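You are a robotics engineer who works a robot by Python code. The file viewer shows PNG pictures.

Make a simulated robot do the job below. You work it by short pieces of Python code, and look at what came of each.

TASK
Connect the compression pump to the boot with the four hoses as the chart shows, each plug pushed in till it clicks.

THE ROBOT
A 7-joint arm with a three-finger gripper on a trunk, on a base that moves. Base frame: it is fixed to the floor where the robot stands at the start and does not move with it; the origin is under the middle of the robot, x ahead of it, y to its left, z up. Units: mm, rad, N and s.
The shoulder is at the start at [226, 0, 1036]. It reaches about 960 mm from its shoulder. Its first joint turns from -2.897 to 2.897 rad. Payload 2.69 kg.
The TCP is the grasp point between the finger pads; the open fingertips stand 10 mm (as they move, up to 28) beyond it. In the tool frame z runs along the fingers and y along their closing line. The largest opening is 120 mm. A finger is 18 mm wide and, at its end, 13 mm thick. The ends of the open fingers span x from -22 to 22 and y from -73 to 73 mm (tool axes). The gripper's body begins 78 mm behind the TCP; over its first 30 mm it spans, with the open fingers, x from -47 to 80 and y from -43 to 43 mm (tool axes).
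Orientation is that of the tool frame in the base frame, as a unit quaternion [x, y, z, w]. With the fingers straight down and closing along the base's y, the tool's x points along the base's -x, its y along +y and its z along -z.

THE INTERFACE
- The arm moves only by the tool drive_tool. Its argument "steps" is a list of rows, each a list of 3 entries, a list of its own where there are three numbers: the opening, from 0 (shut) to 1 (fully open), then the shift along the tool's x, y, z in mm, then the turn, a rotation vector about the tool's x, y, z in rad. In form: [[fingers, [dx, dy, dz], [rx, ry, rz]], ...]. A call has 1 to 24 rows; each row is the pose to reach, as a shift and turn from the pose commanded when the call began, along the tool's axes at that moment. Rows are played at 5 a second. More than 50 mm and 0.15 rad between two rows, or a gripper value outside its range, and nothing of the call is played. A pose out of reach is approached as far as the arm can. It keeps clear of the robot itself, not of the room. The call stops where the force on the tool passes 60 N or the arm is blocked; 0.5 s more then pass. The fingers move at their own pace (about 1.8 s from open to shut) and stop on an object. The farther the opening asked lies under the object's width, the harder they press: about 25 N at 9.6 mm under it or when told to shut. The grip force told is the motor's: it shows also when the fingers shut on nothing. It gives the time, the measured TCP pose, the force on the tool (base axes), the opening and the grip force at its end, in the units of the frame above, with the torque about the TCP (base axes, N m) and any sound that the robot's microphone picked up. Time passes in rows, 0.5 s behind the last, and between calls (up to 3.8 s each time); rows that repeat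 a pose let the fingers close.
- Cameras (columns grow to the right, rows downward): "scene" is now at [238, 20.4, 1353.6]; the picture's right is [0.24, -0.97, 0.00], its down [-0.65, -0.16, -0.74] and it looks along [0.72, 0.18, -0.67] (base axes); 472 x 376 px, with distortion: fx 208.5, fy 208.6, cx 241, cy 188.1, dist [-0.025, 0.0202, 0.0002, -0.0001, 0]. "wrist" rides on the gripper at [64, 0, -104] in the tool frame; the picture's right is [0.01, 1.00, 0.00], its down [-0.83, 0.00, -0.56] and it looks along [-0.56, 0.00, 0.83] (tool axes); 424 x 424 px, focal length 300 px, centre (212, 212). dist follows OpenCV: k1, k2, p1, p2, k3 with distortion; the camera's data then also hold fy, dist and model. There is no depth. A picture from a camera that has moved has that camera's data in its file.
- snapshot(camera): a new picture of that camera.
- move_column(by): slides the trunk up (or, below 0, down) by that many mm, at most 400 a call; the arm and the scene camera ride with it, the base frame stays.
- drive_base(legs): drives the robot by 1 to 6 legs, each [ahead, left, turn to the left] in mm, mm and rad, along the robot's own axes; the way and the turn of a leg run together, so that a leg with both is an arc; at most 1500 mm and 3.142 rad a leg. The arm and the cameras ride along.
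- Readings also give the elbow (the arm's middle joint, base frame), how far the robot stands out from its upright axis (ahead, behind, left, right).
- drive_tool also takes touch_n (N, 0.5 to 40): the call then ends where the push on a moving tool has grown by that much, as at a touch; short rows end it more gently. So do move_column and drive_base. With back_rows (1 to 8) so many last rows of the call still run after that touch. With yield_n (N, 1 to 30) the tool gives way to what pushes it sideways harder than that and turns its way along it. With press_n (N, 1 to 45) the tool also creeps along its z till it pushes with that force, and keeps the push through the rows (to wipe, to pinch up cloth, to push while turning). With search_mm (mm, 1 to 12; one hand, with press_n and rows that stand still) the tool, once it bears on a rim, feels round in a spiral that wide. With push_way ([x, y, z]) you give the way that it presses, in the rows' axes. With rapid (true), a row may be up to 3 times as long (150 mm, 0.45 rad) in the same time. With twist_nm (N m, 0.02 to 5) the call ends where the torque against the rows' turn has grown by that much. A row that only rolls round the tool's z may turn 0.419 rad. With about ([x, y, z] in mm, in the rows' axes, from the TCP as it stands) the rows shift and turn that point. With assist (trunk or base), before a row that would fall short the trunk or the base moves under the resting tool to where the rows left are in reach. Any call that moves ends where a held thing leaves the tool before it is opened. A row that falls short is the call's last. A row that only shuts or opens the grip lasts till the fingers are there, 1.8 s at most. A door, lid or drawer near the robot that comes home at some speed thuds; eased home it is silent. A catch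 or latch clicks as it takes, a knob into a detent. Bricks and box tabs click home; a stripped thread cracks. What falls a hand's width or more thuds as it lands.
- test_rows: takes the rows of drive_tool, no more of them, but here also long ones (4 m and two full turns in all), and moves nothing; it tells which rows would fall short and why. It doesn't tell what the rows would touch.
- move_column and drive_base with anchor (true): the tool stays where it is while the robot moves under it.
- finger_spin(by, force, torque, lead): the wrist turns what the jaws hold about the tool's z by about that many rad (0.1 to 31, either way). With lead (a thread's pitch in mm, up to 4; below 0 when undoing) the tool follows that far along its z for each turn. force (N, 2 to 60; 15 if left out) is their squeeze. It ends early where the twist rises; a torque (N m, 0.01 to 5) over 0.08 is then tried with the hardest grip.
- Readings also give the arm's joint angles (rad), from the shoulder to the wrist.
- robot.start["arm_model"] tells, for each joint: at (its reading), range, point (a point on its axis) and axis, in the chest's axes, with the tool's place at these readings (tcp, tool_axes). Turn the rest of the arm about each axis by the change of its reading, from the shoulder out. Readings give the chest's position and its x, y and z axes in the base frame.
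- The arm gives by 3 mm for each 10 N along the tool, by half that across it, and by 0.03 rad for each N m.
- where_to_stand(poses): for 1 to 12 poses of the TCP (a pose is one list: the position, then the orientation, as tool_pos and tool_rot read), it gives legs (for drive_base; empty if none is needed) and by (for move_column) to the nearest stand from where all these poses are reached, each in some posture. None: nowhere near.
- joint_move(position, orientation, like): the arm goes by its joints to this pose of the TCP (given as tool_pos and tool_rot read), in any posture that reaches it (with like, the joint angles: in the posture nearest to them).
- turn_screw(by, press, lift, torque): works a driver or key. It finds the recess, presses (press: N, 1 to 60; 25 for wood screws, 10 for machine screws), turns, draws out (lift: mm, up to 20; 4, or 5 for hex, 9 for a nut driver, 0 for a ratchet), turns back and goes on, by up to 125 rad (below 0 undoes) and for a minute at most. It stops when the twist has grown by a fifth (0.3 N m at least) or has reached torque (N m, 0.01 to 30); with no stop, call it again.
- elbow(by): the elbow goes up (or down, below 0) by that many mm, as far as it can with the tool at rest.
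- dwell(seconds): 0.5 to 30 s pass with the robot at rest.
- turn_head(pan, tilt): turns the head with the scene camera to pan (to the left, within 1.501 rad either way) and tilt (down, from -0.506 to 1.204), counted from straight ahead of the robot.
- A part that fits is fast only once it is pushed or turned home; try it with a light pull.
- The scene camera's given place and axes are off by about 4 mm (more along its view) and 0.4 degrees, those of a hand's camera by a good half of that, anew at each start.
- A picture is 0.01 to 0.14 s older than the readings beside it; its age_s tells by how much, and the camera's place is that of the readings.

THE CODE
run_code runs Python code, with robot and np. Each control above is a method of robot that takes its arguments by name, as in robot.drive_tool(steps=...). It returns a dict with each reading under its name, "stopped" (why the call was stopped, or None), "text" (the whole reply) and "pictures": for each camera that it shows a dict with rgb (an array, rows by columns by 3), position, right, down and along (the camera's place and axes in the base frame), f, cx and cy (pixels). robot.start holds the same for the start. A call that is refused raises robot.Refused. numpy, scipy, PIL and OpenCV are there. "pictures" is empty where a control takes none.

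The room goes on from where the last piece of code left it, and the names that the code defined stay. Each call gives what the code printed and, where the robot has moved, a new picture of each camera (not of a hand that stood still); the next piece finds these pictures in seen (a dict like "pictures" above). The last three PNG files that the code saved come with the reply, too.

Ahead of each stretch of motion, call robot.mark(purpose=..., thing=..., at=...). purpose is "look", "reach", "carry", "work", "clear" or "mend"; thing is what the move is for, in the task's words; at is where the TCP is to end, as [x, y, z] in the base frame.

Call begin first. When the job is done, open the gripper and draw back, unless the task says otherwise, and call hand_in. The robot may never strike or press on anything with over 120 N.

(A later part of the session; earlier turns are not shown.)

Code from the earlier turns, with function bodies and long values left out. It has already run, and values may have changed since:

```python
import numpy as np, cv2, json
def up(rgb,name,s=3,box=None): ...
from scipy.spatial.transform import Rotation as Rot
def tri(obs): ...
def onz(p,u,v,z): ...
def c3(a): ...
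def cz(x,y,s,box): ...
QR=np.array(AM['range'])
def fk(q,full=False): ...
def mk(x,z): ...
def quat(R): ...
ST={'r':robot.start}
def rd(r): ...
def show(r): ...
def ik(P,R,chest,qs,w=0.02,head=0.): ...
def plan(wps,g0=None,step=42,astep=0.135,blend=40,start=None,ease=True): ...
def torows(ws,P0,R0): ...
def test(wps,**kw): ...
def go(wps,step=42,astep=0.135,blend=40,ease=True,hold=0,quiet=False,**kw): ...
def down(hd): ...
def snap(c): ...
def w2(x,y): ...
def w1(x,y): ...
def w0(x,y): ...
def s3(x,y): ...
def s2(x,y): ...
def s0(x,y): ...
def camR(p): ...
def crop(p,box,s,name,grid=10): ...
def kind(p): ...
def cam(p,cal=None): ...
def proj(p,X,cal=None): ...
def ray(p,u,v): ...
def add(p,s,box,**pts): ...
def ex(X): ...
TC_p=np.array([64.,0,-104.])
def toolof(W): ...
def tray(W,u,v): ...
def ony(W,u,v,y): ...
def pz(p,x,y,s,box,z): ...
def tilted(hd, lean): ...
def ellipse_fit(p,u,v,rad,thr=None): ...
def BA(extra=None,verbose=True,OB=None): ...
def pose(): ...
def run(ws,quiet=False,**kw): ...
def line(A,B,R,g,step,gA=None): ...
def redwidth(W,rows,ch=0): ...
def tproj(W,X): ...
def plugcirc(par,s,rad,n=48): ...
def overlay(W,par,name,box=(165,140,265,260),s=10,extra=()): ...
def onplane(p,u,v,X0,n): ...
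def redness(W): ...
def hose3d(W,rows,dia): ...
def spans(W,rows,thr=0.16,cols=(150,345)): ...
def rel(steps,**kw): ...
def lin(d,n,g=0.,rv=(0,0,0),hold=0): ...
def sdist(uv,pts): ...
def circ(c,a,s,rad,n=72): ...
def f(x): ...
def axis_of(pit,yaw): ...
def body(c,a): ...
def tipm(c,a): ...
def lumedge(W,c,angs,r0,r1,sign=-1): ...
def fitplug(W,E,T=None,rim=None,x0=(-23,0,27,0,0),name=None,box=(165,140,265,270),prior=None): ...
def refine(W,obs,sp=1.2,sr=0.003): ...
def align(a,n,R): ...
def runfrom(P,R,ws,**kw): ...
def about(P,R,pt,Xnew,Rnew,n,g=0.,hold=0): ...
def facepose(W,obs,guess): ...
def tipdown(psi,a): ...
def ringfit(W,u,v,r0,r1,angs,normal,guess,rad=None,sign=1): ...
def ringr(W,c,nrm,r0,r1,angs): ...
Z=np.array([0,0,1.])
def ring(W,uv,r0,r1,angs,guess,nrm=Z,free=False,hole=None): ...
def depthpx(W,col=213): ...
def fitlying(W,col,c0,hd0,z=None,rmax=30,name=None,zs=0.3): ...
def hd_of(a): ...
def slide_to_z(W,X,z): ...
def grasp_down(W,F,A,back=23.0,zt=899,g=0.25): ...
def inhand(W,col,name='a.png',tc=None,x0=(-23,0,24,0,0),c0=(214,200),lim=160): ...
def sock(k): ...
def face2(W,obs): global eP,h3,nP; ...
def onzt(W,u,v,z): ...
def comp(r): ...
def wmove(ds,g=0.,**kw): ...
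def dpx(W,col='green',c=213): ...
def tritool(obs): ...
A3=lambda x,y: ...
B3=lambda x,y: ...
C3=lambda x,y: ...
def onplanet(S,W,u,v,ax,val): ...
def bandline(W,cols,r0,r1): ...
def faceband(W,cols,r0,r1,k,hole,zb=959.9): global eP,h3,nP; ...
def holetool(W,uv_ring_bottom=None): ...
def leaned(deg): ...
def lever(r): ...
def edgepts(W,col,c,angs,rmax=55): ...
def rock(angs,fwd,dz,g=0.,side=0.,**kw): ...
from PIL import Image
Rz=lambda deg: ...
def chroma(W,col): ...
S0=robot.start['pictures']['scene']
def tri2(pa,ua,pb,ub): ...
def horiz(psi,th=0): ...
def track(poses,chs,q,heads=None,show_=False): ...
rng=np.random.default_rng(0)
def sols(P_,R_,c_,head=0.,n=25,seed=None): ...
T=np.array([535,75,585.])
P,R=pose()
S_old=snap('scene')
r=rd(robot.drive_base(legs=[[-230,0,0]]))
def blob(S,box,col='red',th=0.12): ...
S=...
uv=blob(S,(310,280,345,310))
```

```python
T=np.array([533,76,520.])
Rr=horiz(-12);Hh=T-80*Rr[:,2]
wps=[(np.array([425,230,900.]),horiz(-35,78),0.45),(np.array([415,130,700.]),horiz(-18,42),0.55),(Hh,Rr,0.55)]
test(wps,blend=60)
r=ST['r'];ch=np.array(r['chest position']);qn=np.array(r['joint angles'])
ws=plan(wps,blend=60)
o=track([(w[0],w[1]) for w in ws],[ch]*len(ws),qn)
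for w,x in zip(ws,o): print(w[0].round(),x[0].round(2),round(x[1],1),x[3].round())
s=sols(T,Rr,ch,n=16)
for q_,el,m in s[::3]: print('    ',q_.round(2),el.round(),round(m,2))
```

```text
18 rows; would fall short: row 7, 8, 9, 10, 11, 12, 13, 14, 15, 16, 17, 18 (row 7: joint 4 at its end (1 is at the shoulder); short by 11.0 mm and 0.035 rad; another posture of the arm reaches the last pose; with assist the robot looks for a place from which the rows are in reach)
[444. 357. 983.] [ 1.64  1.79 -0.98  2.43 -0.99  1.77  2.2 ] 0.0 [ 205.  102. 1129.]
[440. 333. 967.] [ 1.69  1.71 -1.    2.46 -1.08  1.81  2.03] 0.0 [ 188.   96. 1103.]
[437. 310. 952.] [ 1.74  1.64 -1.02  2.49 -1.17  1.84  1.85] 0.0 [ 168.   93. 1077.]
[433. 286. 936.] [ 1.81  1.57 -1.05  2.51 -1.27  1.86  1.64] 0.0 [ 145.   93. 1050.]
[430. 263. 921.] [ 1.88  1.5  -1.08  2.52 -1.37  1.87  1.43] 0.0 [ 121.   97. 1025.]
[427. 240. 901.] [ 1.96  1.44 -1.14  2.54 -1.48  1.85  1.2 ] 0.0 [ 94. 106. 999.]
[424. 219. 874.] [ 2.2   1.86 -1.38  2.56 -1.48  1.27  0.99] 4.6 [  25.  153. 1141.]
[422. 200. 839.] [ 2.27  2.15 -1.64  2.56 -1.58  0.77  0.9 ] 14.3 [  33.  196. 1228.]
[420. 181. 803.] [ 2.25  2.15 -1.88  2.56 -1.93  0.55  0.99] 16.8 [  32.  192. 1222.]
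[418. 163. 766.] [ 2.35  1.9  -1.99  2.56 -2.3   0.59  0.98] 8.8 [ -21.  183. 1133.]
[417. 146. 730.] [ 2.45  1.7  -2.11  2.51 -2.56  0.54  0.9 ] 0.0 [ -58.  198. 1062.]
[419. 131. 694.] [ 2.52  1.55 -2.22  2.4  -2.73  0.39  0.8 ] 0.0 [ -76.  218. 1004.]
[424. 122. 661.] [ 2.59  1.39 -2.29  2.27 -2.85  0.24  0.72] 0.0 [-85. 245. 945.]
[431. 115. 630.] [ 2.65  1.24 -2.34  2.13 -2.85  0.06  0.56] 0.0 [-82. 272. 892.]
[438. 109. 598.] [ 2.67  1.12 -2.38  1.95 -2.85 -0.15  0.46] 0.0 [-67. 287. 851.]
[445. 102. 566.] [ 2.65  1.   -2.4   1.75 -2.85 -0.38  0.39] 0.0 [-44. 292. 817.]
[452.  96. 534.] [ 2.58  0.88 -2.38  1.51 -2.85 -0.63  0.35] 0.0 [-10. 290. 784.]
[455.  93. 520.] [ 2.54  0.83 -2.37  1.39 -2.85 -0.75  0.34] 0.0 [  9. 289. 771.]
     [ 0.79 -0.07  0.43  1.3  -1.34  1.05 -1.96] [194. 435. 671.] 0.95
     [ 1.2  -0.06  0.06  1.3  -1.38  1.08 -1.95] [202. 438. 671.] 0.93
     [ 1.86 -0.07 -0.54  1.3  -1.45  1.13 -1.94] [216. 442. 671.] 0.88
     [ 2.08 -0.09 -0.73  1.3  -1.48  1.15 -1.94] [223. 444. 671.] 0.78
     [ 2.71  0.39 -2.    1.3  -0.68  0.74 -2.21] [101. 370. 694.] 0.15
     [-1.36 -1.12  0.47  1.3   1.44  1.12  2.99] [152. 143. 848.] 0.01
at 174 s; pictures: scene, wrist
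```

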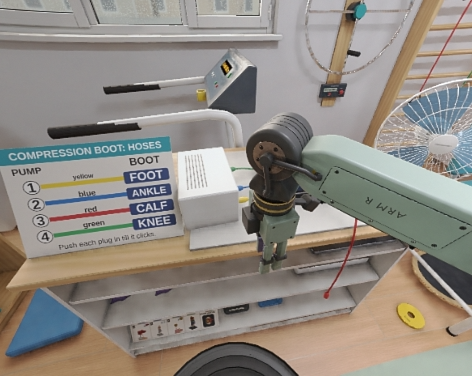

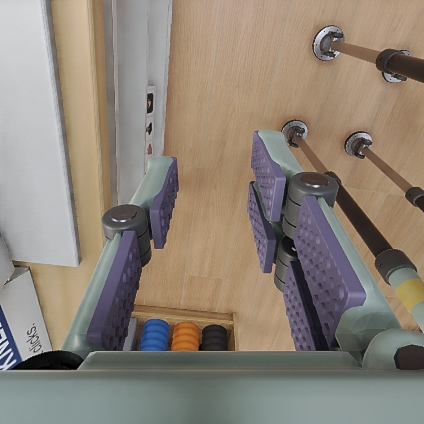

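```python
qg=ik(Hh,Rr,ch,np.array([1.3,-0.06,-0.05,1.3,-1.4,1.1,-1.95]))[0];print(qg.round(2))
for t in np.linspace(0,1,11):
    q_=qn+(qg-qn)*t;p,Rt,pts,_=fk(q_,True);print(round(t,1),(p+ch).round(),'z',Rt[:,2].round(2),'x',Rt[:,0].round(2),'wrist',(pts[5]+ch).round())
for via in ([(np.array([430,130,930.]),horiz(-40,85),0.45),(np.array([420,70,700.]),horiz(-20,45),0.55)],
            [(np.array([440,100,900.]),horiz(-30,75),0.45),(np.array([430,60,680.]),horiz(-15,30),0.55)]):
    wps=via+[(Hh,Rr,0.55)]
    test(wps,blend=60)
    ws=plan(wps,blend=60)
    o=track([(w[0],w[1]) for w in ws],[ch]*len(ws),qn)
    for w,x in list(zip(ws,o))[::2]: print(w[0].round(),x[0].round(2),round(x[1],1),x[3].round())
```

```text
[ 1.38 -0.15  0.09  1.39 -1.45  1.28 -1.92]
0.0 [446. 372. 991.] z [ 0. -0. -1.] x [ 0.21 -0.98  0.  ] wrist [ 445.  373. 1227.]
0.1 [ 491.  374. 1029.] z [ 0.2   0.25 -0.95] x [ 0.56 -0.82 -0.1 ] wrist [ 445.  315. 1252.]
0.2 [ 527.  354. 1069.] z [ 0.38  0.47 -0.8 ] x [ 0.79 -0.62  0.01] wrist [ 439.  245. 1257.]
0.3 [ 553.  311. 1099.] z [ 0.53  0.61 -0.58] x [ 0.84 -0.48  0.26] wrist [ 428.  166. 1237.]
0.4 [ 571.  247. 1108.] z [ 0.66  0.67 -0.34] x [ 0.72 -0.44  0.54] wrist [ 415.   89. 1187.]
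0.5 [ 579.  172. 1085.] z [ 0.77  0.63 -0.1 ] x [ 0.47 -0.46  0.75] wrist [ 397.   24. 1108.]
0.6 [ 578.   99. 1026.] z [0.86 0.51 0.1 ] x [ 0.18 -0.47  0.86] wrist [ 376.  -20. 1004.]
0.7 [567.  43. 931.] z [0.92 0.33 0.21] x [-0.06 -0.41  0.91] wrist [350. -35. 881.]
0.8 [544.  16. 806.] z [0.97 0.12 0.23] x [-0.19 -0.29  0.94] wrist [316. -13. 752.]
0.9 [507.  31. 663.] z [ 0.99 -0.07  0.15] x [-0.16 -0.14  0.98] wrist [275.  46. 627.]
1.0 [455.  93. 520.] z [ 0.98 -0.21  0.  ] x [-0.  0.  1.] wrist [224. 142. 520.]
19 rows; would fall short: row 9, 10, 11, 12, 13, 14, 15, 16, 17, 18, 19 (row 9: the arm would meet the robot's body; short by 41.0 mm and 0.14 rad; another posture of the arm reaches the last pose; with assist the robot looks for a place from which the rows are in reach)
[444. 348. 986.] [ 1.66  1.78 -0.98  2.41 -0.99  1.79  2.18] 0.0 [ 199.  101. 1125.]
[439. 269. 966.] [ 1.79  1.62 -1.02  2.37 -1.17  1.91  1.74] 0.0 [ 151.   94. 1067.]
[434. 191. 946.] [ 1.9   1.51 -1.07  2.28 -1.35  1.96  1.26] 0.0 [ 113.   99. 1025.]
[429. 127. 903.] [ 2.03  1.39 -1.16  2.24 -1.58  1.89  0.83] 0.0 [ 72. 116. 981.]
[426. 104. 829.] [ 2.26  1.19 -1.36  2.36 -1.89  1.64  0.54] 0.0 [ 13. 168. 905.]
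[422.  83. 752.] [ 2.55  1.01 -1.65  2.36 -2.13  1.28  0.18] 0.0 [-33. 252. 839.]
[424.  74. 681.] [ 2.79  0.93 -1.94  2.23 -2.13  0.85 -0.2 ] 0.0 [-52. 323. 806.]
[435.  80. 621.] [ 2.85  0.93 -2.18  2.03 -1.73  0.39 -0.75] 0.0 [-57. 344. 801.]
[447.  87. 562.] [ 2.85  0.79 -2.28  1.7  -0.57  0.44 -2.06] 0.0 [-23. 356. 764.]
[455.  93. 520.] [ 2.85  0.6  -2.23  1.39 -0.41  0.76 -2.36] 0.0 [ 30. 369. 723.]
18 rows; would fall short: row 10, 11, 12, 13, 14, 15, 16, 17, 18 (row 10: the arm would meet the robot's body; short by 37.0 mm and 0.14 rad; another posture of the arm reaches the last pose; with assist the robot looks for a place from which the rows are in reach)
[445. 348. 984.] [ 1.66  1.78 -0.98  2.42 -1.01  1.79  2.18] 0.0 [ 199.  101. 1125.]
[444. 270. 957.] [ 1.8   1.61 -1.03  2.41 -1.23  1.87  1.72] 0.0 [ 148.   94. 1066.]
[442. 191. 931.] [ 1.95  1.49 -1.1   2.36 -1.45  1.87  1.2 ] 0.0 [  97.  104. 1018.]
[440. 118. 899.] [ 2.06  1.39 -1.19  2.27 -1.64  1.78  0.69] 0.0 [ 60. 121. 981.]
[437.  89. 838.] [ 2.28  1.19 -1.35  2.34 -1.89  1.54  0.41] 0.0 [  7. 172. 905.]
[434.  76. 767.] [ 2.58  0.98 -1.63  2.34 -2.08  1.2   0.07] 0.0 [-32. 261. 829.]
[432.  65. 695.] [ 2.83  0.87 -1.92  2.19 -1.97  0.79 -0.41] 0.0 [-45. 336. 792.]
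[440.  73. 618.] [ 2.85  0.89 -2.17  1.92 -1.23  0.39 -1.3 ] 0.0 [-47. 347. 789.]
[452.  89. 537.] [ 2.85  0.67 -2.25  1.51 -0.43  0.65 -2.28] 0.0 [ 10. 365. 737.]
at 174 s; pictures: scene, wrist
```

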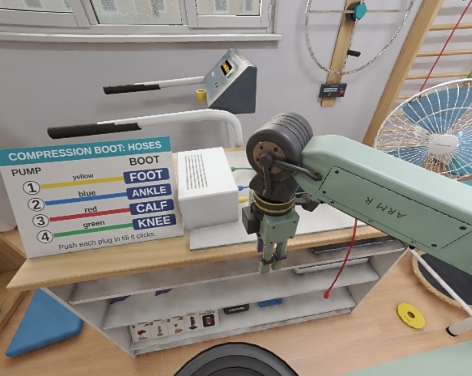

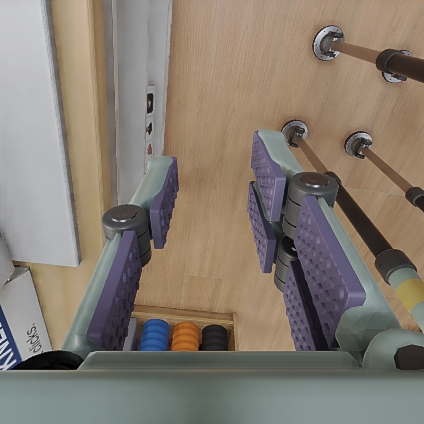

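```python
cands={
'a':[(np.array([480,290,1040.]),horiz(25,50),0.45),(np.array([470,90,1000.]),horiz(25,5),0.55),(np.array([465,10,800.]),horiz(8,0),0.55)],
'b':[(np.array([480,200,1000.]),horiz(10,40),0.45),(np.array([470,10,880.]),horiz(10,0),0.55),(np.array([465,20,680.]),horiz(0,0),0.55)],
'c':[(np.array([480,200,960.]),horiz(-10,45),0.45),(np.array([470,60,820.]),horiz(-12,0),0.55)],
'd':[(np.array([480,150,1000.]),horiz(-10,35),0.45),(np.array([470,-20,880.]),horiz(-12,-5),0.55),(np.array([465,10,660.]),horiz(-12,0),0.55)],
}
for k,via in cands.items():
    wps=via+[(Hh,Rr,0.55)]
    print(k);test(wps,blend=60)
    ws=plan(wps,blend=60)
    o=track([(w[0],w[1]) for w in ws],[ch]*len(ws),qn)
    for w,x in list(zip(ws,o))[::4]+[(ws[-1],o[-1])]: print('  ',w[0].round(),x[0].round(2),round(x[1],1),x[3].round())
```

```text
a
33 rows; every row is in reach
   [447. 367. 993.] [ 1.62  1.81 -0.95  2.42 -0.97  1.76  2.23] 0.0 [ 212.  104. 1138.]
   [ 457.  344. 1007.] [ 1.64  1.65 -0.81  2.49 -1.13  1.83  1.74] 0.0 [ 200.   92. 1085.]
   [ 467.  322. 1021.] [ 1.67  1.43 -0.68  2.51 -1.25  1.86  1.14] 0.0 [ 186.   90. 1009.]
   [ 476.  299. 1035.] [ 1.66  1.22 -0.59  2.45 -1.28  1.87  0.48] 0.0 [187. 102. 935.]
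   [ 476.  209. 1024.] [ 1.75  0.83 -0.48  2.3  -1.35  1.81 -0.17] 0.0 [166. 165. 812.]
   [469.  82. 972.] [ 1.76  0.54 -0.37  1.94 -1.3   1.66 -0.72] 0.0 [173. 239. 740.]
   [465.  22. 818.] [ 1.8   0.28 -0.36  1.75 -1.47  1.58 -1.12] 0.0 [182. 318. 696.]
   [460.  52. 657.] [ 1.84 -0.02 -0.33  1.65 -1.58  1.48 -1.51] 0.0 [204. 422. 672.]
   [455.  93. 520.] [ 1.87 -0.16 -0.31  1.39 -1.55  1.36 -1.91] 0.0 [217. 470. 671.]
   [455.  93. 520.] [ 1.87 -0.16 -0.31  1.39 -1.55  1.36 -1.91] 0.0 [217. 470. 671.]
b
28 rows; would fall short: row 14, 15, 16, 17, 18, 19, 20, 21, 22, 23, 24 (row 14: the arm would meet the robot's body; short by 41.0 mm and 0.122 rad; another posture of the arm reaches the last pose; with assist the robot looks for a place from which the rows are in reach)
   [447. 362. 992.] [ 1.63  1.81 -0.95  2.43 -0.99  1.76  2.23] 0.0 [ 209.  104. 1136.]
   [458. 309. 994.] [ 1.75  1.6  -0.84  2.53 -1.26  1.82  1.66] 0.0 [ 163.   92. 1065.]
   [469. 257. 997.] [ 2.18  1.63 -0.95  2.56 -1.33  1.33  0.84] 1.2 [  17.  141. 1072.]
   [478. 198. 995.] [ 2.25  1.28 -1.03  2.42 -1.35  1.29  0.01] 0.0 [  3. 159. 946.]
   [473.  67. 916.] [ 2.39  0.74 -1.17  2.06 -1.29  1.2  -0.77] 0.0 [ 38. 254. 776.]
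   [467.  15. 774.] [ 2.45  0.41 -1.22  1.72 -1.27  1.25 -1.28] 0.0 [101. 326. 707.]
   [461.  51. 613.] [ 2.72 -0.09 -1.13  1.54 -1.65  1.5  -1.64] 0.0 [228. 428. 672.]
   [455.  93. 520.] [ 2.69 -0.28 -0.85  1.39 -1.8   1.57 -1.93] 0.0 [282. 461. 680.]
c
25 rows; would fall short: row 6, 7, 8, 9, 10, 11, 12, 13, 14, 15, 16, 17, 18, 19, 20, 21, 22, 23, 24 (row 6: joint 4 at its end (1 is at the shoulder); short by 8.0 mm and 0.07 rad; another posture of the arm reaches the last pose; with assist the robot looks for a place from which the rows are in reach)
   [448. 361. 990.] [ 1.63  1.81 -0.96  2.43 -0.99  1.76  2.23] 0.0 [ 209.  104. 1137.]
   [460. 297. 978.] [ 1.77  1.62 -0.91  2.55 -1.33  1.81  1.68] 0.0 [ 156.   93. 1071.]
   [473. 234. 966.] [ 2.43  2.13 -1.15  2.56 -1.28  0.77  0.77] 13.2 [  -4.  232. 1236.]
   [477. 157. 917.] [ 2.55  1.87 -1.64  2.56 -1.92  0.3   0.53] 4.8 [ -66.  228. 1135.]
   [470.  71. 818.] [ 2.6   1.34 -2.09  2.19 -2.35 -0.26  0.27] 0.0 [-81. 244. 935.]
   [462.  78. 658.] [ 2.52  1.14 -2.34  1.83 -2.5  -0.54  0.19] 0.0 [-44. 246. 860.]
   [455.  93. 520.] [ 2.42  0.92 -2.44  1.39 -2.58 -0.8   0.17] 0.0 [ 14. 255. 791.]
   [455.  93. 520.] [ 2.42  0.92 -2.44  1.39 -2.58 -0.8   0.17] 0.0 [ 14. 255. 791.]
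d
27 rows; would fall short: row 6, 7, 8 (row 6: joint 4 at its end (1 is at the shoulder); short by 8.0 mm and 0.07 rad; another posture of the arm reaches the last pose; with assist the robot looks for a place from which the rows are in reach)
   [448. 359. 992.] [ 1.63  1.81 -0.95  2.42 -0.99  1.77  2.23] 0.0 [ 207.  104. 1138.]
   [460. 282. 995.] [ 1.8   1.62 -0.86  2.54 -1.34  1.82  1.66] 0.0 [ 143.   95. 1072.]
   [472. 205. 998.] [ 2.5   2.03 -1.09  2.56 -1.35  0.8   0.82] 5.1 [ -35.  236. 1205.]
   [478. 113. 973.] [ 2.57  1.65 -1.44  2.45 -1.55  0.48  0.14] 0.0 [ -83.  227. 1064.]
   [471.  -5. 878.] [ 2.63  0.75 -1.56  2.02 -1.17  0.59 -1.06] 0.0 [  3. 300. 768.]
   [466.   2. 719.] [ 2.8   0.51 -1.75  1.76 -1.12  0.78 -1.48] 0.0 [ 51. 361. 715.]
   [458.  63. 570.] [ 2.85  0.61 -2.13  1.51 -0.57  0.72 -2.14] 0.0 [ 25. 367. 727.]
   [455.  93. 520.] [ 2.85  0.6  -2.23  1.39 -0.42  0.77 -2.35] 0.0 [ 31. 371. 722.]
at 174 s; pictures: scene, wrist
```

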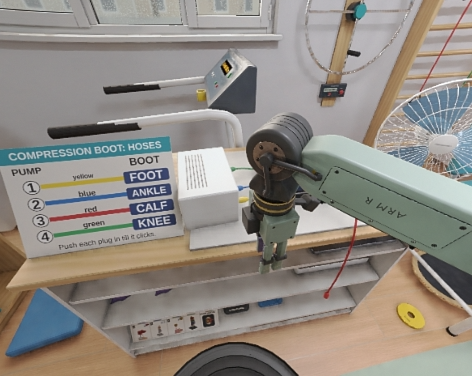

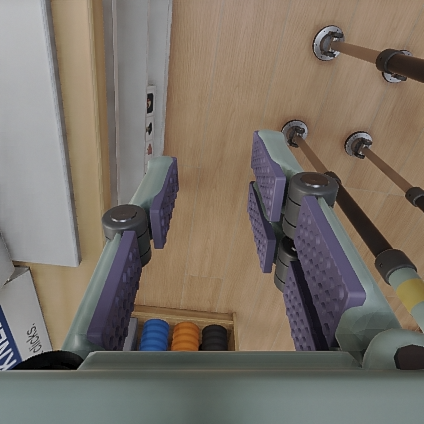

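```python
wps=cands['a']+[(Hh,Rr,0.5)]
robot.mark(purpose='reach',thing='red hose, its free plug hanging at the table front',at=Hh.round().tolist())
r=go(wps,blend=60,step=45,astep=0.142,hold=1)
W=snap('wrist');Image.fromarray(W['rgb']).resize((848,848),Image.LANCZOS).save('/tmp/w.png')
print(proj(W,T))
```

```text
{'stopped': None, 'time': 181.3, 'tool_pos': [456.0, 92.9, 518.3], 'tool_rot': [0.703, -0.073, 0.703, 0.073], 'contact_force': [0.2, 0.1, 1.0], 'torque': [0.01, 0.01, 0.02], 'finger_gap': 60.1, 'grasp_force': 0.1, 'joint angles': [2.103, -0.175, -0.49, 1.384, -1.597, 1.4, -1.916], 'elbow': [229.5, 471.5, 669.0]}
{"joints allow a turn about the tool's z of": [4.887, -1.047]}
[212.59008328 139.02634336]
at 181 s; pictures: scene, wrist, w.png
```

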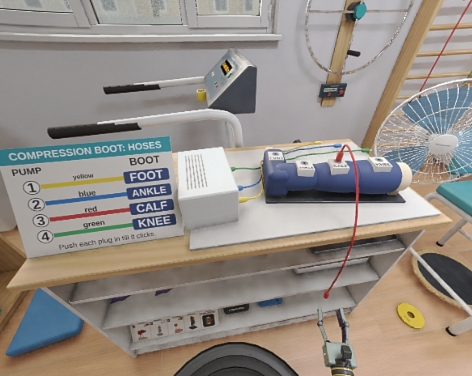

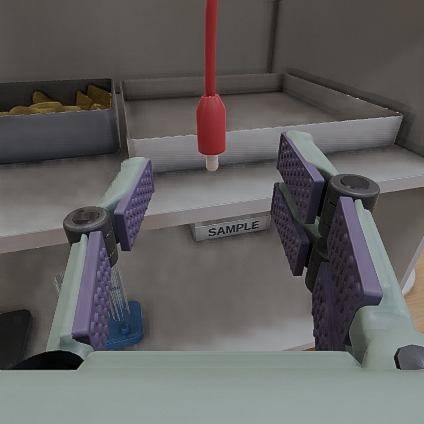

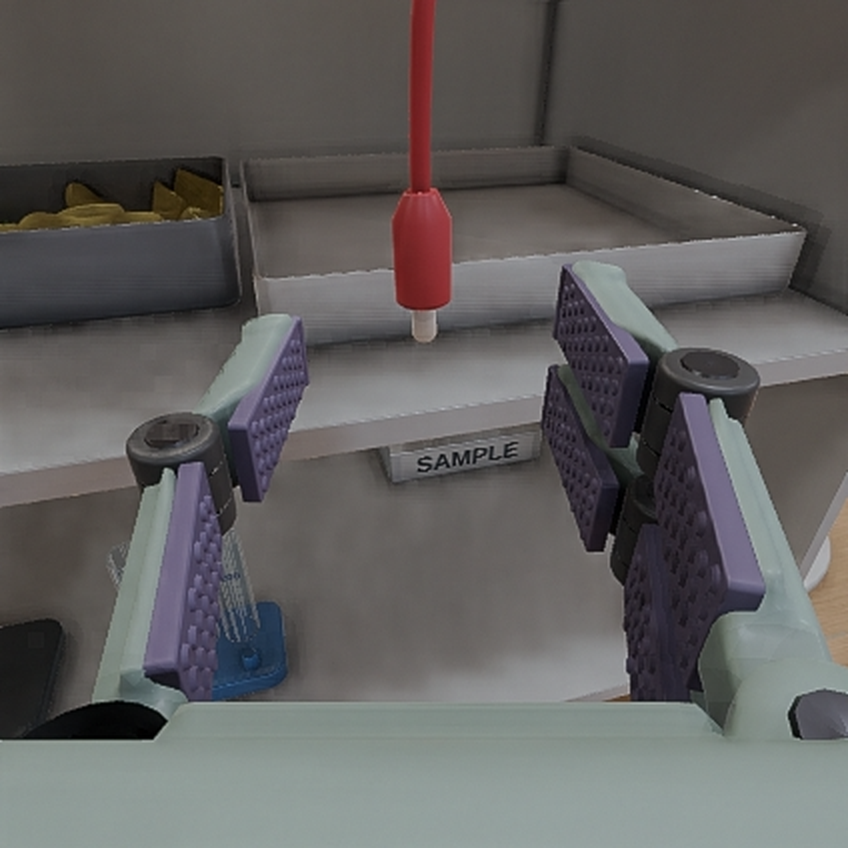

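```python
W=snap('wrist');S=snap('scene');S_clear=S;P,R=toolof(W)
E=edgepts(W,'red',(211.5,126),list(range(-160,161,8)),rmax=40)
Tp=lumedge(W,(212.3,163),range(-50,51,20),3,11,sign=0)
c,a=fitplug(W,E,Tp,x0=(-8,0,75,0,0),name='/tmp/a.png',box=(170,80,255,185))
print('world front',(P+R@c).round(1),'axis',(R@a).round(3))
uv=blob(S,(310,280,345,302));print(uv,tri2(S,uv,W,proj(W,P+R@(c-15*a))),(P+R@(c-15*a)).round(1))
crop(S,(170,125,430,260),4,'/tmp/s.png')
```

```text
front [-4.  -1.1 74.4] pitch 2.6 yaw 1.4 sd [0.3 0.1 0.6] [0.8 0.3] tip [-18.4  -0.7  75. ] [212.3 169.4] rms 0.92
world front [528.1  77.5 515.5] axis [ 0.038 -0.033 -0.999]
[326.28125 295.28125] (array([524.6,  80.8, 530.6]), np.float64(4.5)) [527.5  78.  530.5]
at 181 s; pictures: a.png, s.png
```

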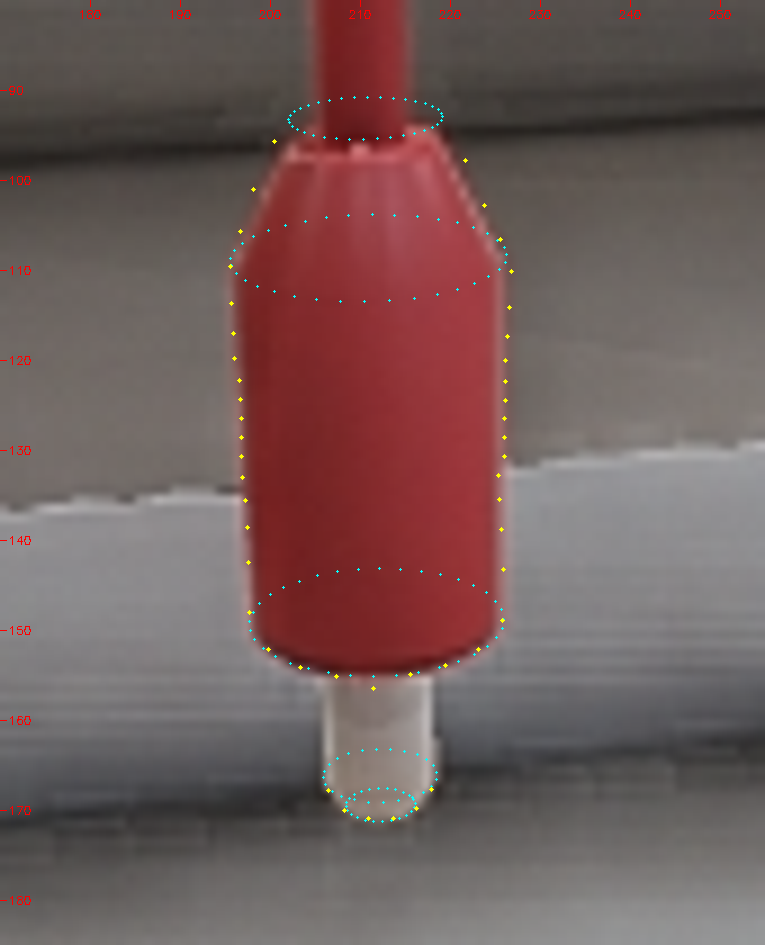

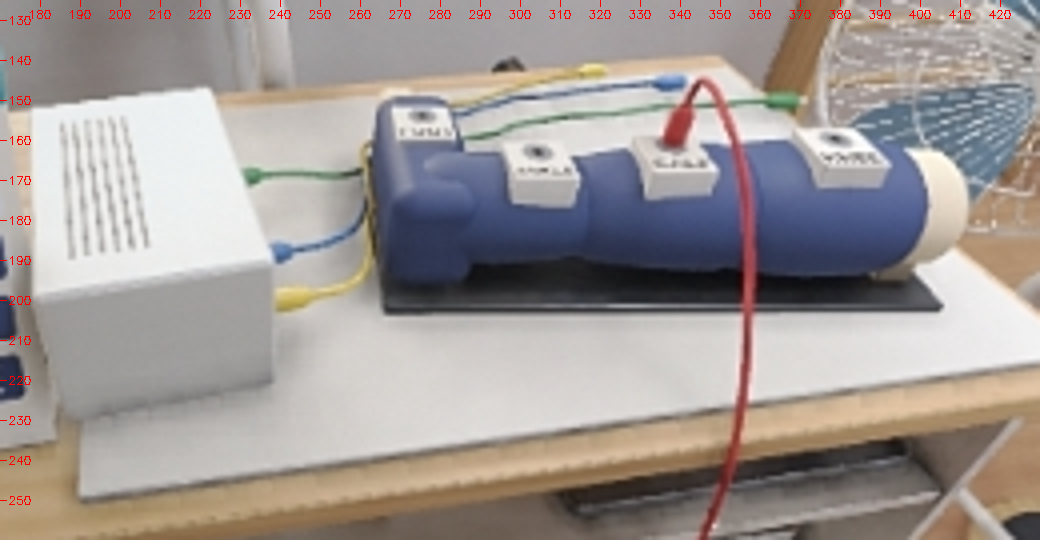

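```python
cam_t=TC_p;c2=cam_t+(c-cam_t)*1.022;print(c2)
Fw=P+R@c2
Rg=R@Rot.from_rotvec([0,0,-0.02]).as_matrix()   # small roll to lie along the plug
print('axis in new tool',(Rg.T@(R@a)).round(3))
Pg=Fw-Rg@np.array([-25,0,-2.])
ws=plan([(Pg-45*Rg[:,2]-3*Z,Rg,0.42),(Pg,Rg,0.3)],start=(P,R),step=18,blend=15)
robot.mark(purpose='reach',thing='red hose, its free plug',at=Pg.round().tolist())
r=runfrom(P,R,ws+[ws[-1]])
W=snap('wrist');crop(W,(150,150,280,320),6,'/tmp/a.png')
```

```text
[-5.49821086 -1.08297608 78.29794514]
axis in new tool [-0.999  0.005  0.045]
{'stopped': None, 'time': 182.8, 'tool_pos': [533.5, 78.4, 537.8], 'tool_rot': [0.704, -0.065, 0.703, 0.078], 'contact_force': [0.2, -0.3, -0.2], 'torque': [0.01, 0.01, -0.01], 'finger_gap': 35.5, 'grasp_force': 0.0, 'joint angles': [2.051, -0.124, -0.686, 1.388, -1.529, 1.164, -1.892], 'elbow': [229.3, 454.3, 670.7]}
{"joints allow a turn about the tool's z of": [4.887, -1.047]}
at 183 s; pictures: scene, wrist, a.png
```

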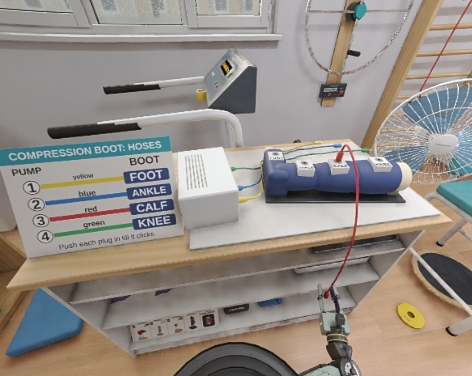

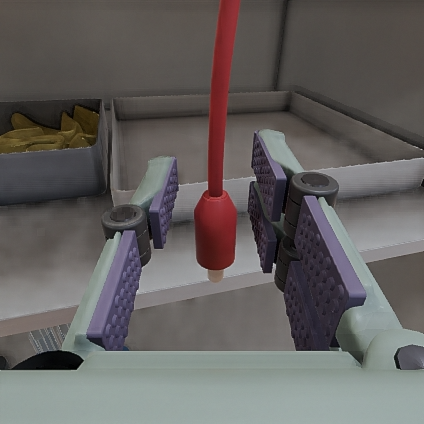

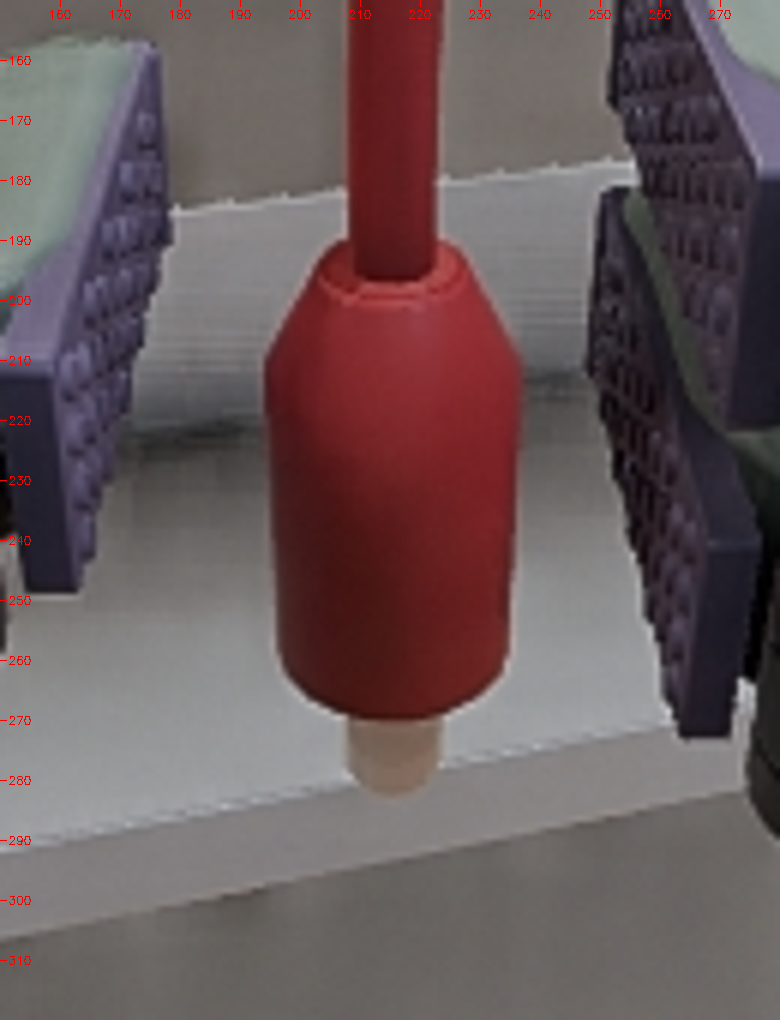

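```python
def fitred(W,c0,tc,x0,name='/tmp/a.png',box=(165,175,265,300),col='red',shr=0.45):
    E=edgepts(W,col,c0,list(range(-152,153,8)),rmax=60)
    v=E-np.array(c0);E=E-shr*v/np.linalg.norm(v,axis=1)[:,None]
    Tp=lumedge(W,tc,range(-50,51,20),3,11,sign=0) if tc else None
    return fitplug(W,E,Tp,x0=x0,name=name,box=box)
c,a=fitred(W,(215.5,232),(215.5,275),(-25,0,0,0,0))
```

```text
front [-27.7   0.7   1.6] pitch -1.3 yaw 0.5 sd [0.3 0.1 0.3] [0.6 0.2] tip [-42.1   0.9   1.3] [215.5 278.9] rms 7.28
at 183 s; pictures: a.png
```

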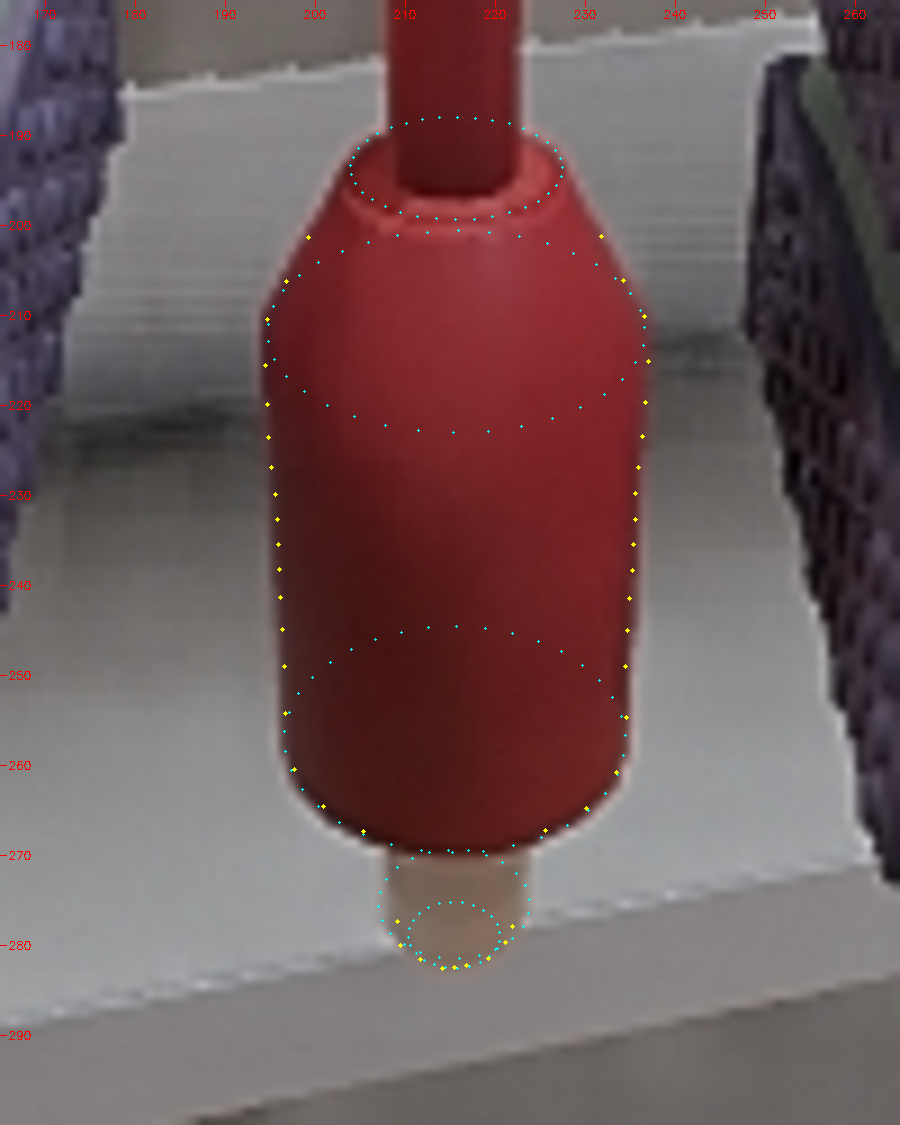

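```python
d=[-2.0,0.6,1.5]
r=rel([[0.22,d,[0,0,0]],[0,d,[0,0,0]],[0,d,[0,0,0]],[0,d,[0,0,0]]])
W=snap('wrist')
c,a=fitred(W,(214,230),(214,273),(-25,0,0,0,0),shr=0.25)
```

```text
{'stopped': None, 'time': 184.5, 'tool_pos': [535.6, 77.5, 536.1], 'tool_rot': [0.704, -0.066, 0.703, 0.078], 'contact_force': [-0.5, -0.9, -0.1], 'torque': [0.02, 0.03, -0.02], 'finger_gap': 16.3, 'grasp_force': 24.9, 'joint angles': [2.047, -0.115, -0.693, 1.374, -1.517, 1.154, -1.902], 'elbow': [227.6, 449.6, 672.3]}
{'mean force': [-0.12, 0.02, 0.21], "joints allow a turn about the tool's z of": [4.887, -1.047]}
front [-18.4   0.5  -7.6] pitch 3.9 yaw -0.3 sd [0.6 0.1 0.7] [1.  0.4] tip [-32.8   0.4  -6.6] [214.9 277. ] rms 10.4
at 185 s; pictures: scene, wrist, a.png
```

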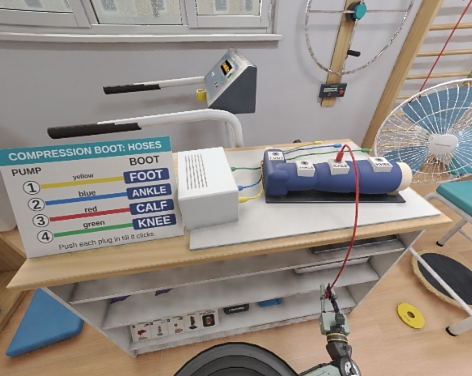

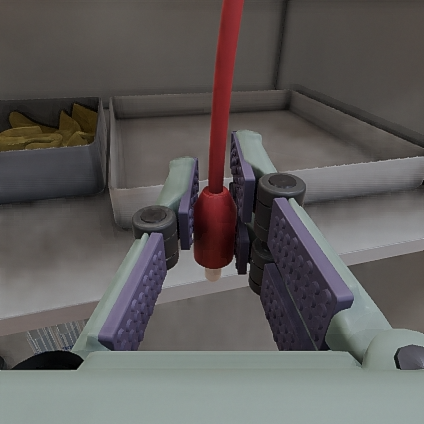

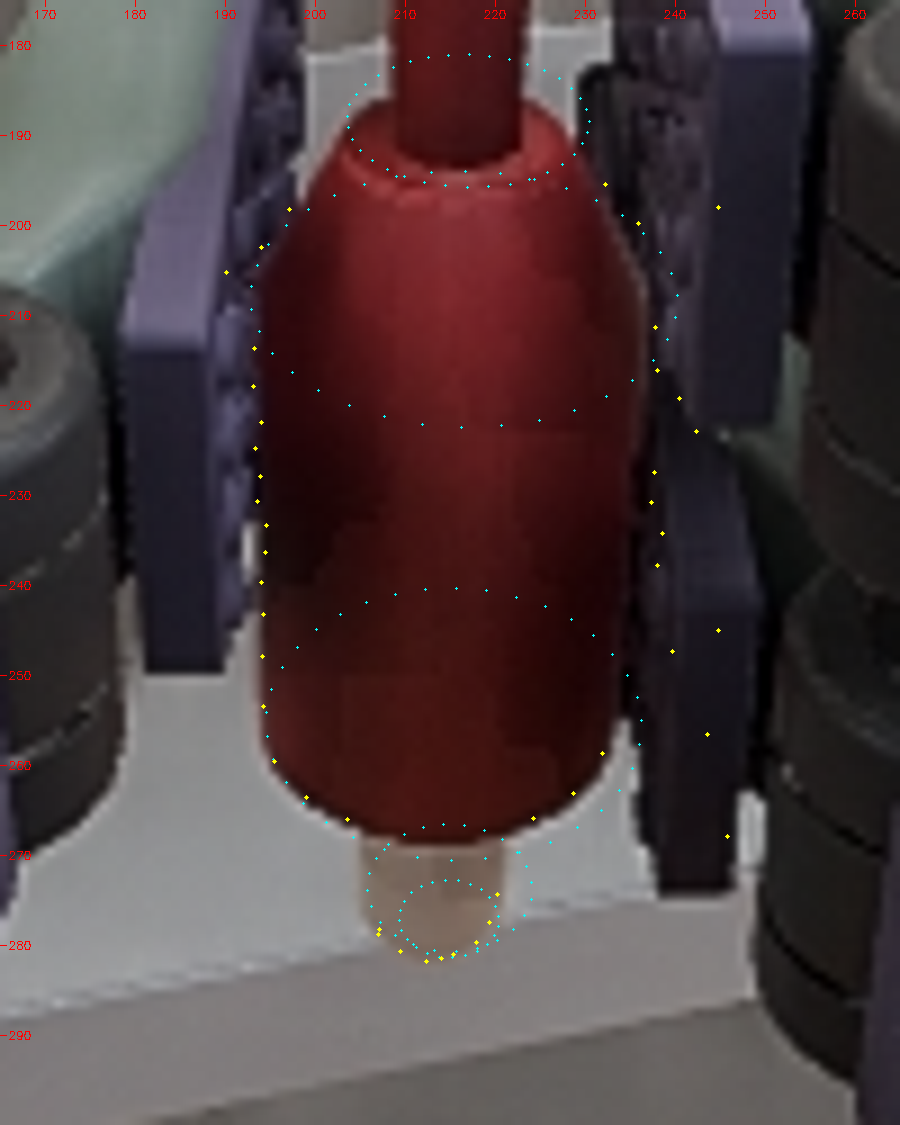

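```python
def hr(psi,th,rho): return horiz(psi,th)@Rz(rho)
r=ST['r'];ch=np.array(r['chest position']);qn=np.array(r['joint angles'])
cands={
'a':[(np.array([505,130,600.]),hr(5,0,15),0),(np.array([485,240,780.]),hr(35,0,45),0),(np.array([485,330,960.]),hr(45,20,85),0),(np.array([480,365,1030.]),hr(35,60,100),0),(np.array([470,360,1010.]),down(-75),0)],
'b':[(np.array([505,120,600.]),hr(5,0,15),0),(np.array([485,200,790.]),hr(35,0,45),0),(np.array([485,270,990.]),hr(40,25,80),0),(np.array([480,340,1020.]),down(-70),0)],
'c':[(np.array([505,150,620.]),hr(10,0,20),0),(np.array([485,290,830.]),hr(50,10,70),0),(np.array([490,350,1000.]),hr(55,50,110),0),(np.array([490,350,1010.]),down(-75),0)],
}
for k,wps in cands.items():
    print(k);test(wps,blend=60)
    ws=plan(wps,blend=60)
    o=track([(w[0],w[1]) for w in ws],[ch]*len(ws),qn)
    for w,x in list(zip(ws,o))[::4]+[(ws[-1],o[-1])]: print('  ',w[0].round(),w[1][:,0].round(2),x[0].round(2),round(x[1],1),x[3].round())
```

```text
a
26 rows; every row is in reach
   [530.  87. 548.] [ 0.   -0.03  1.  ] [ 2.05 -0.13 -0.66  1.42 -1.57  1.23 -1.8 ] 0.0 [228. 456. 671.]
   [500. 158. 646.] [ 0.11 -0.37  0.92] [ 2.03 -0.16 -0.57  1.75 -1.68  1.69 -1.13] 0.0 [229. 466. 671.]
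   [487. 235. 774.] [ 0.39 -0.57  0.72] [ 1.97 -0.08 -0.62  2.03 -1.47  1.93 -0.39] 0.0 [219. 442. 670.]
   [485. 298. 897.] [ 0.66 -0.67  0.33] [ 1.88  0.16 -0.69  2.4  -1.4   1.86  0.58] 0.0 [195. 361. 681.]
   [483. 341. 982.] [ 0.66 -0.75  0.  ] [ 1.73  0.73 -0.67  2.53 -1.29  1.73  1.42] 0.0 [181. 190. 781.]
   [ 480.  362. 1024.] [ 0.45 -0.89 -0.09] [ 1.58  1.32 -0.68  2.46 -1.16  1.79  2.03] 0.0 [219.  94. 968.]
   [ 471.  361. 1012.] [ 0.28 -0.96 -0.01] [ 1.46  1.65 -0.88  2.32 -1.03  1.94  2.29] 0.0 [ 265.   98. 1083.]
   [ 470.  360. 1010.] [ 0.26 -0.97  0.  ] [ 1.45  1.68 -0.91  2.31 -1.01  1.96  2.32] 0.0 [ 271.  100. 1092.]
b
25 rows; every row is in reach
   [530.  85. 548.] [ 0.   -0.03  1.  ] [ 2.05 -0.12 -0.67  1.42 -1.56  1.22 -1.8 ] 0.0 [227. 454. 671.]
   [500. 140. 648.] [ 0.11 -0.37  0.92] [ 2.04 -0.1  -0.6   1.71 -1.65  1.66 -1.13] 0.0 [221. 447. 670.]
   [487. 196. 783.] [ 0.39 -0.57  0.72] [ 1.97  0.05 -0.66  1.94 -1.41  1.87 -0.38] 0.0 [201. 398. 673.]
   [485. 247. 923.] [ 0.64 -0.68  0.37] [ 1.89  0.38 -0.68  2.31 -1.35  1.78  0.59] 0.0 [171. 292. 707.]
   [484. 285. 997.] [ 0.64 -0.76  0.08] [ 1.78  0.91 -0.68  2.41 -1.27  1.75  1.32] 0.0 [159. 151. 831.]
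   [ 482.  315. 1009.] [ 0.5  -0.87 -0.  ] [ 1.65  1.36 -0.76  2.38 -1.2   1.86  1.82] 0.0 [197.  91. 982.]
   [ 480.  340. 1020.] [ 0.34 -0.94  0.  ] [ 1.48  1.7  -0.92  2.25 -1.03  1.97  2.15] 0.0 [ 261.   99. 1098.]
   [ 480.  340. 1020.] [ 0.34 -0.94  0.  ] [ 1.48  1.7  -0.92  2.25 -1.03  1.97  2.15] 0.0 [ 261.   99. 1098.]
c
26 rows; every row is in reach
   [531.  88. 548.] [ 0.   -0.04  1.  ] [ 2.05 -0.13 -0.66  1.43 -1.57  1.23 -1.79] 0.0 [228. 457. 671.]
   [504. 160. 636.] [ 0.11 -0.38  0.92] [ 2.02 -0.16 -0.57  1.73 -1.69  1.67 -1.15] 0.0 [230. 467. 671.]
   [494. 230. 740.] [ 0.49 -0.57  0.66] [ 1.95 -0.08 -0.63  2.05 -1.66  1.95 -0.37] 0.0 [220. 444. 670.]
   [486. 294. 843.] [ 0.77 -0.57  0.29] [ 2.21  0.2  -1.11  2.23 -1.35  1.9   0.4 ] 0.0 [173. 361. 682.]
   [488. 328. 939.] [ 0.73 -0.68 -0.04] [ 1.9   0.79 -0.95  2.44 -1.26  1.68  1.23] 0.0 [140. 185. 792.]
   [ 490.  350. 1002.] [ 0.53 -0.83 -0.19] [ 1.68  1.36 -0.85  2.36 -1.09  1.69  1.82] 0.0 [189.  92. 978.]
   [ 490.  350. 1009.] [ 0.28 -0.96 -0.03] [ 1.53  1.75 -0.97  2.27 -1.03  1.83  2.16] 0.0 [ 244.  101. 1116.]
   [ 490.  350. 1010.] [ 0.26 -0.97  0.  ] [ 1.51  1.79 -1.    2.25 -1.02  1.85  2.2 ] 0.0 [ 251.  105. 1128.]
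at 185 s; pictures: scene, wrist
```

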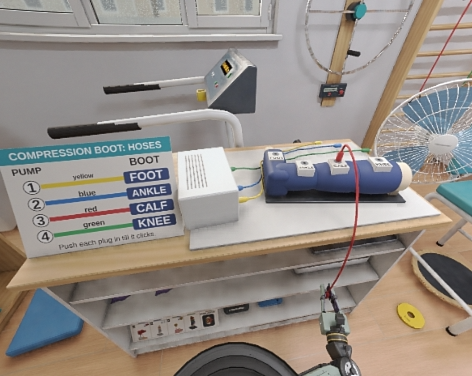

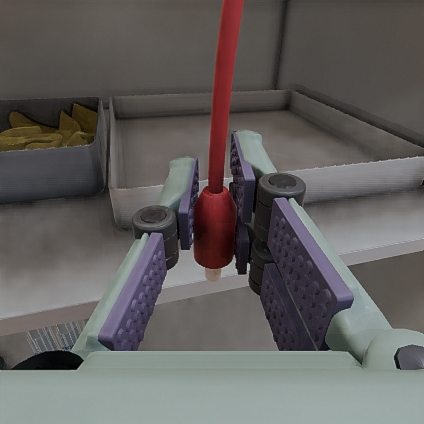

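```python
wps=[(np.array([498,135,600.]),hr(5,0,15),0),(np.array([476,245,780.]),hr(35,0,45),0),(np.array([478,325,960.]),hr(43,22,85),0),(np.array([476,352,1020.]),hr(33,62,100),0),(np.array([470,355,1005.]),down(-72),0)]
print(len(plan(wps,blend=60,step=46,astep=0.146)));test(wps,blend=60,step=46,astep=0.146)
robot.mark(purpose='carry',thing='red plug to pump socket 3',at=[792,380,918])
r=go(wps,blend=60,step=46,astep=0.146)
S=snap('scene');Image.fromarray(S['rgb']).resize((944,752),Image.LANCZOS).save('/tmp/s.png')
```

```text
24
24 rows; every row is in reach
{'stopped': None, 'time': 190.2, 'tool_pos': [470.8, 354.5, 1005.0], 'tool_rot': [0.807, -0.59, 0.003, 0.0], 'contact_force': [-0.5, -0.2, -0.4], 'torque': [0.01, 0.01, 0.02], 'finger_gap': 16.3, 'grasp_force': 24.4, 'joint angles': [1.59, 1.85, -1.0, 2.318, -0.974, 1.766, 2.122], 'elbow': [219.7, 105.6, 1151.2]}
{"joints allow a turn about the tool's z of": [0.349, -5.236]}
at 190 s; pictures: scene, wrist, s.png
```

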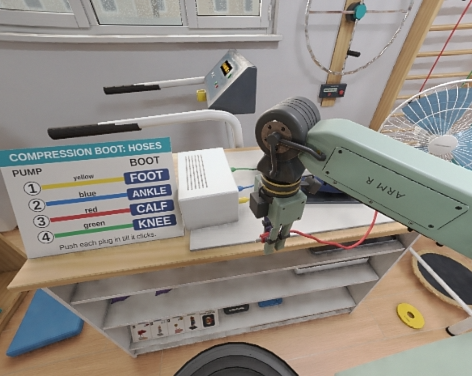

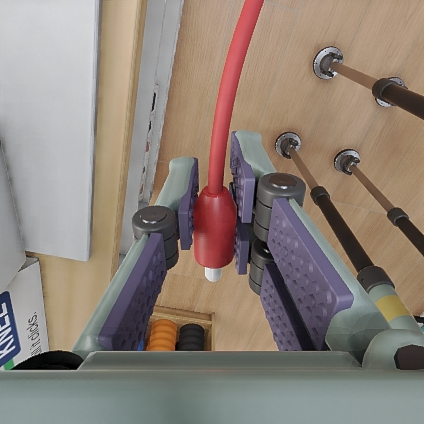

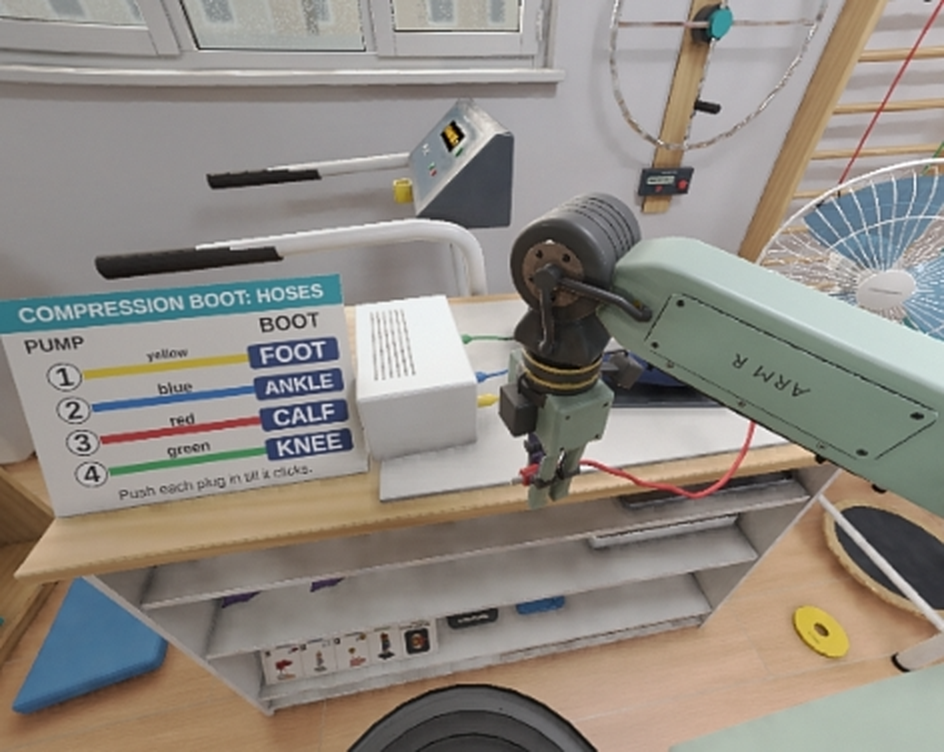

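```python
r=rd(robot.drive_base(legs=[[225,0,0]]));show(r);print(r['robot x, y, heading'],r['chest position'])
S=snap('scene');Image.fromarray(S['rgb']).resize((944,752),Image.LANCZOS).save('/tmp/s.png')
W=snap('wrist');c,a=fitred(W,(214,230),(213.2,274),(-25,0,0,0,0),shr=0.25)
print([proj(W,sock(k)).round(1) for k in (1,2,3,4)])
```

```text
{'stopped': None, 'time': 192.2, 'tool_pos': [696.1, 354.9, 1005.3], 'tool_rot': [0.809, -0.588, 0.001, 0.0], 'contact_force': [1.0, -0.8, -1.0], 'torque': [0.02, 0.0, -0.02], 'finger_gap': 16.3, 'grasp_force': 25.0, 'joint angles': [1.587, 1.85, -1.004, 2.316, -0.972, 1.765, 2.124], 'elbow': [448.6, 107.6, 1150.8]}
[198.0, 452.8, -0.006] [325.3, 449.0, 1033.8]
front [-19.6  -0.1  -5.8] pitch -0.5 yaw -1.0 sd [0.5 0.1 0.5] [0.5 0.2] tip [-34.   -0.4  -5.9] [213.1 277.8] rms 5.48
[array([218.5, 211.3]), array([145.4, 200.3]), array([ 68.4, 188.6]), array([-12.7, 176.3])]
at 192 s; pictures: scene, wrist, s.png, a.png
```

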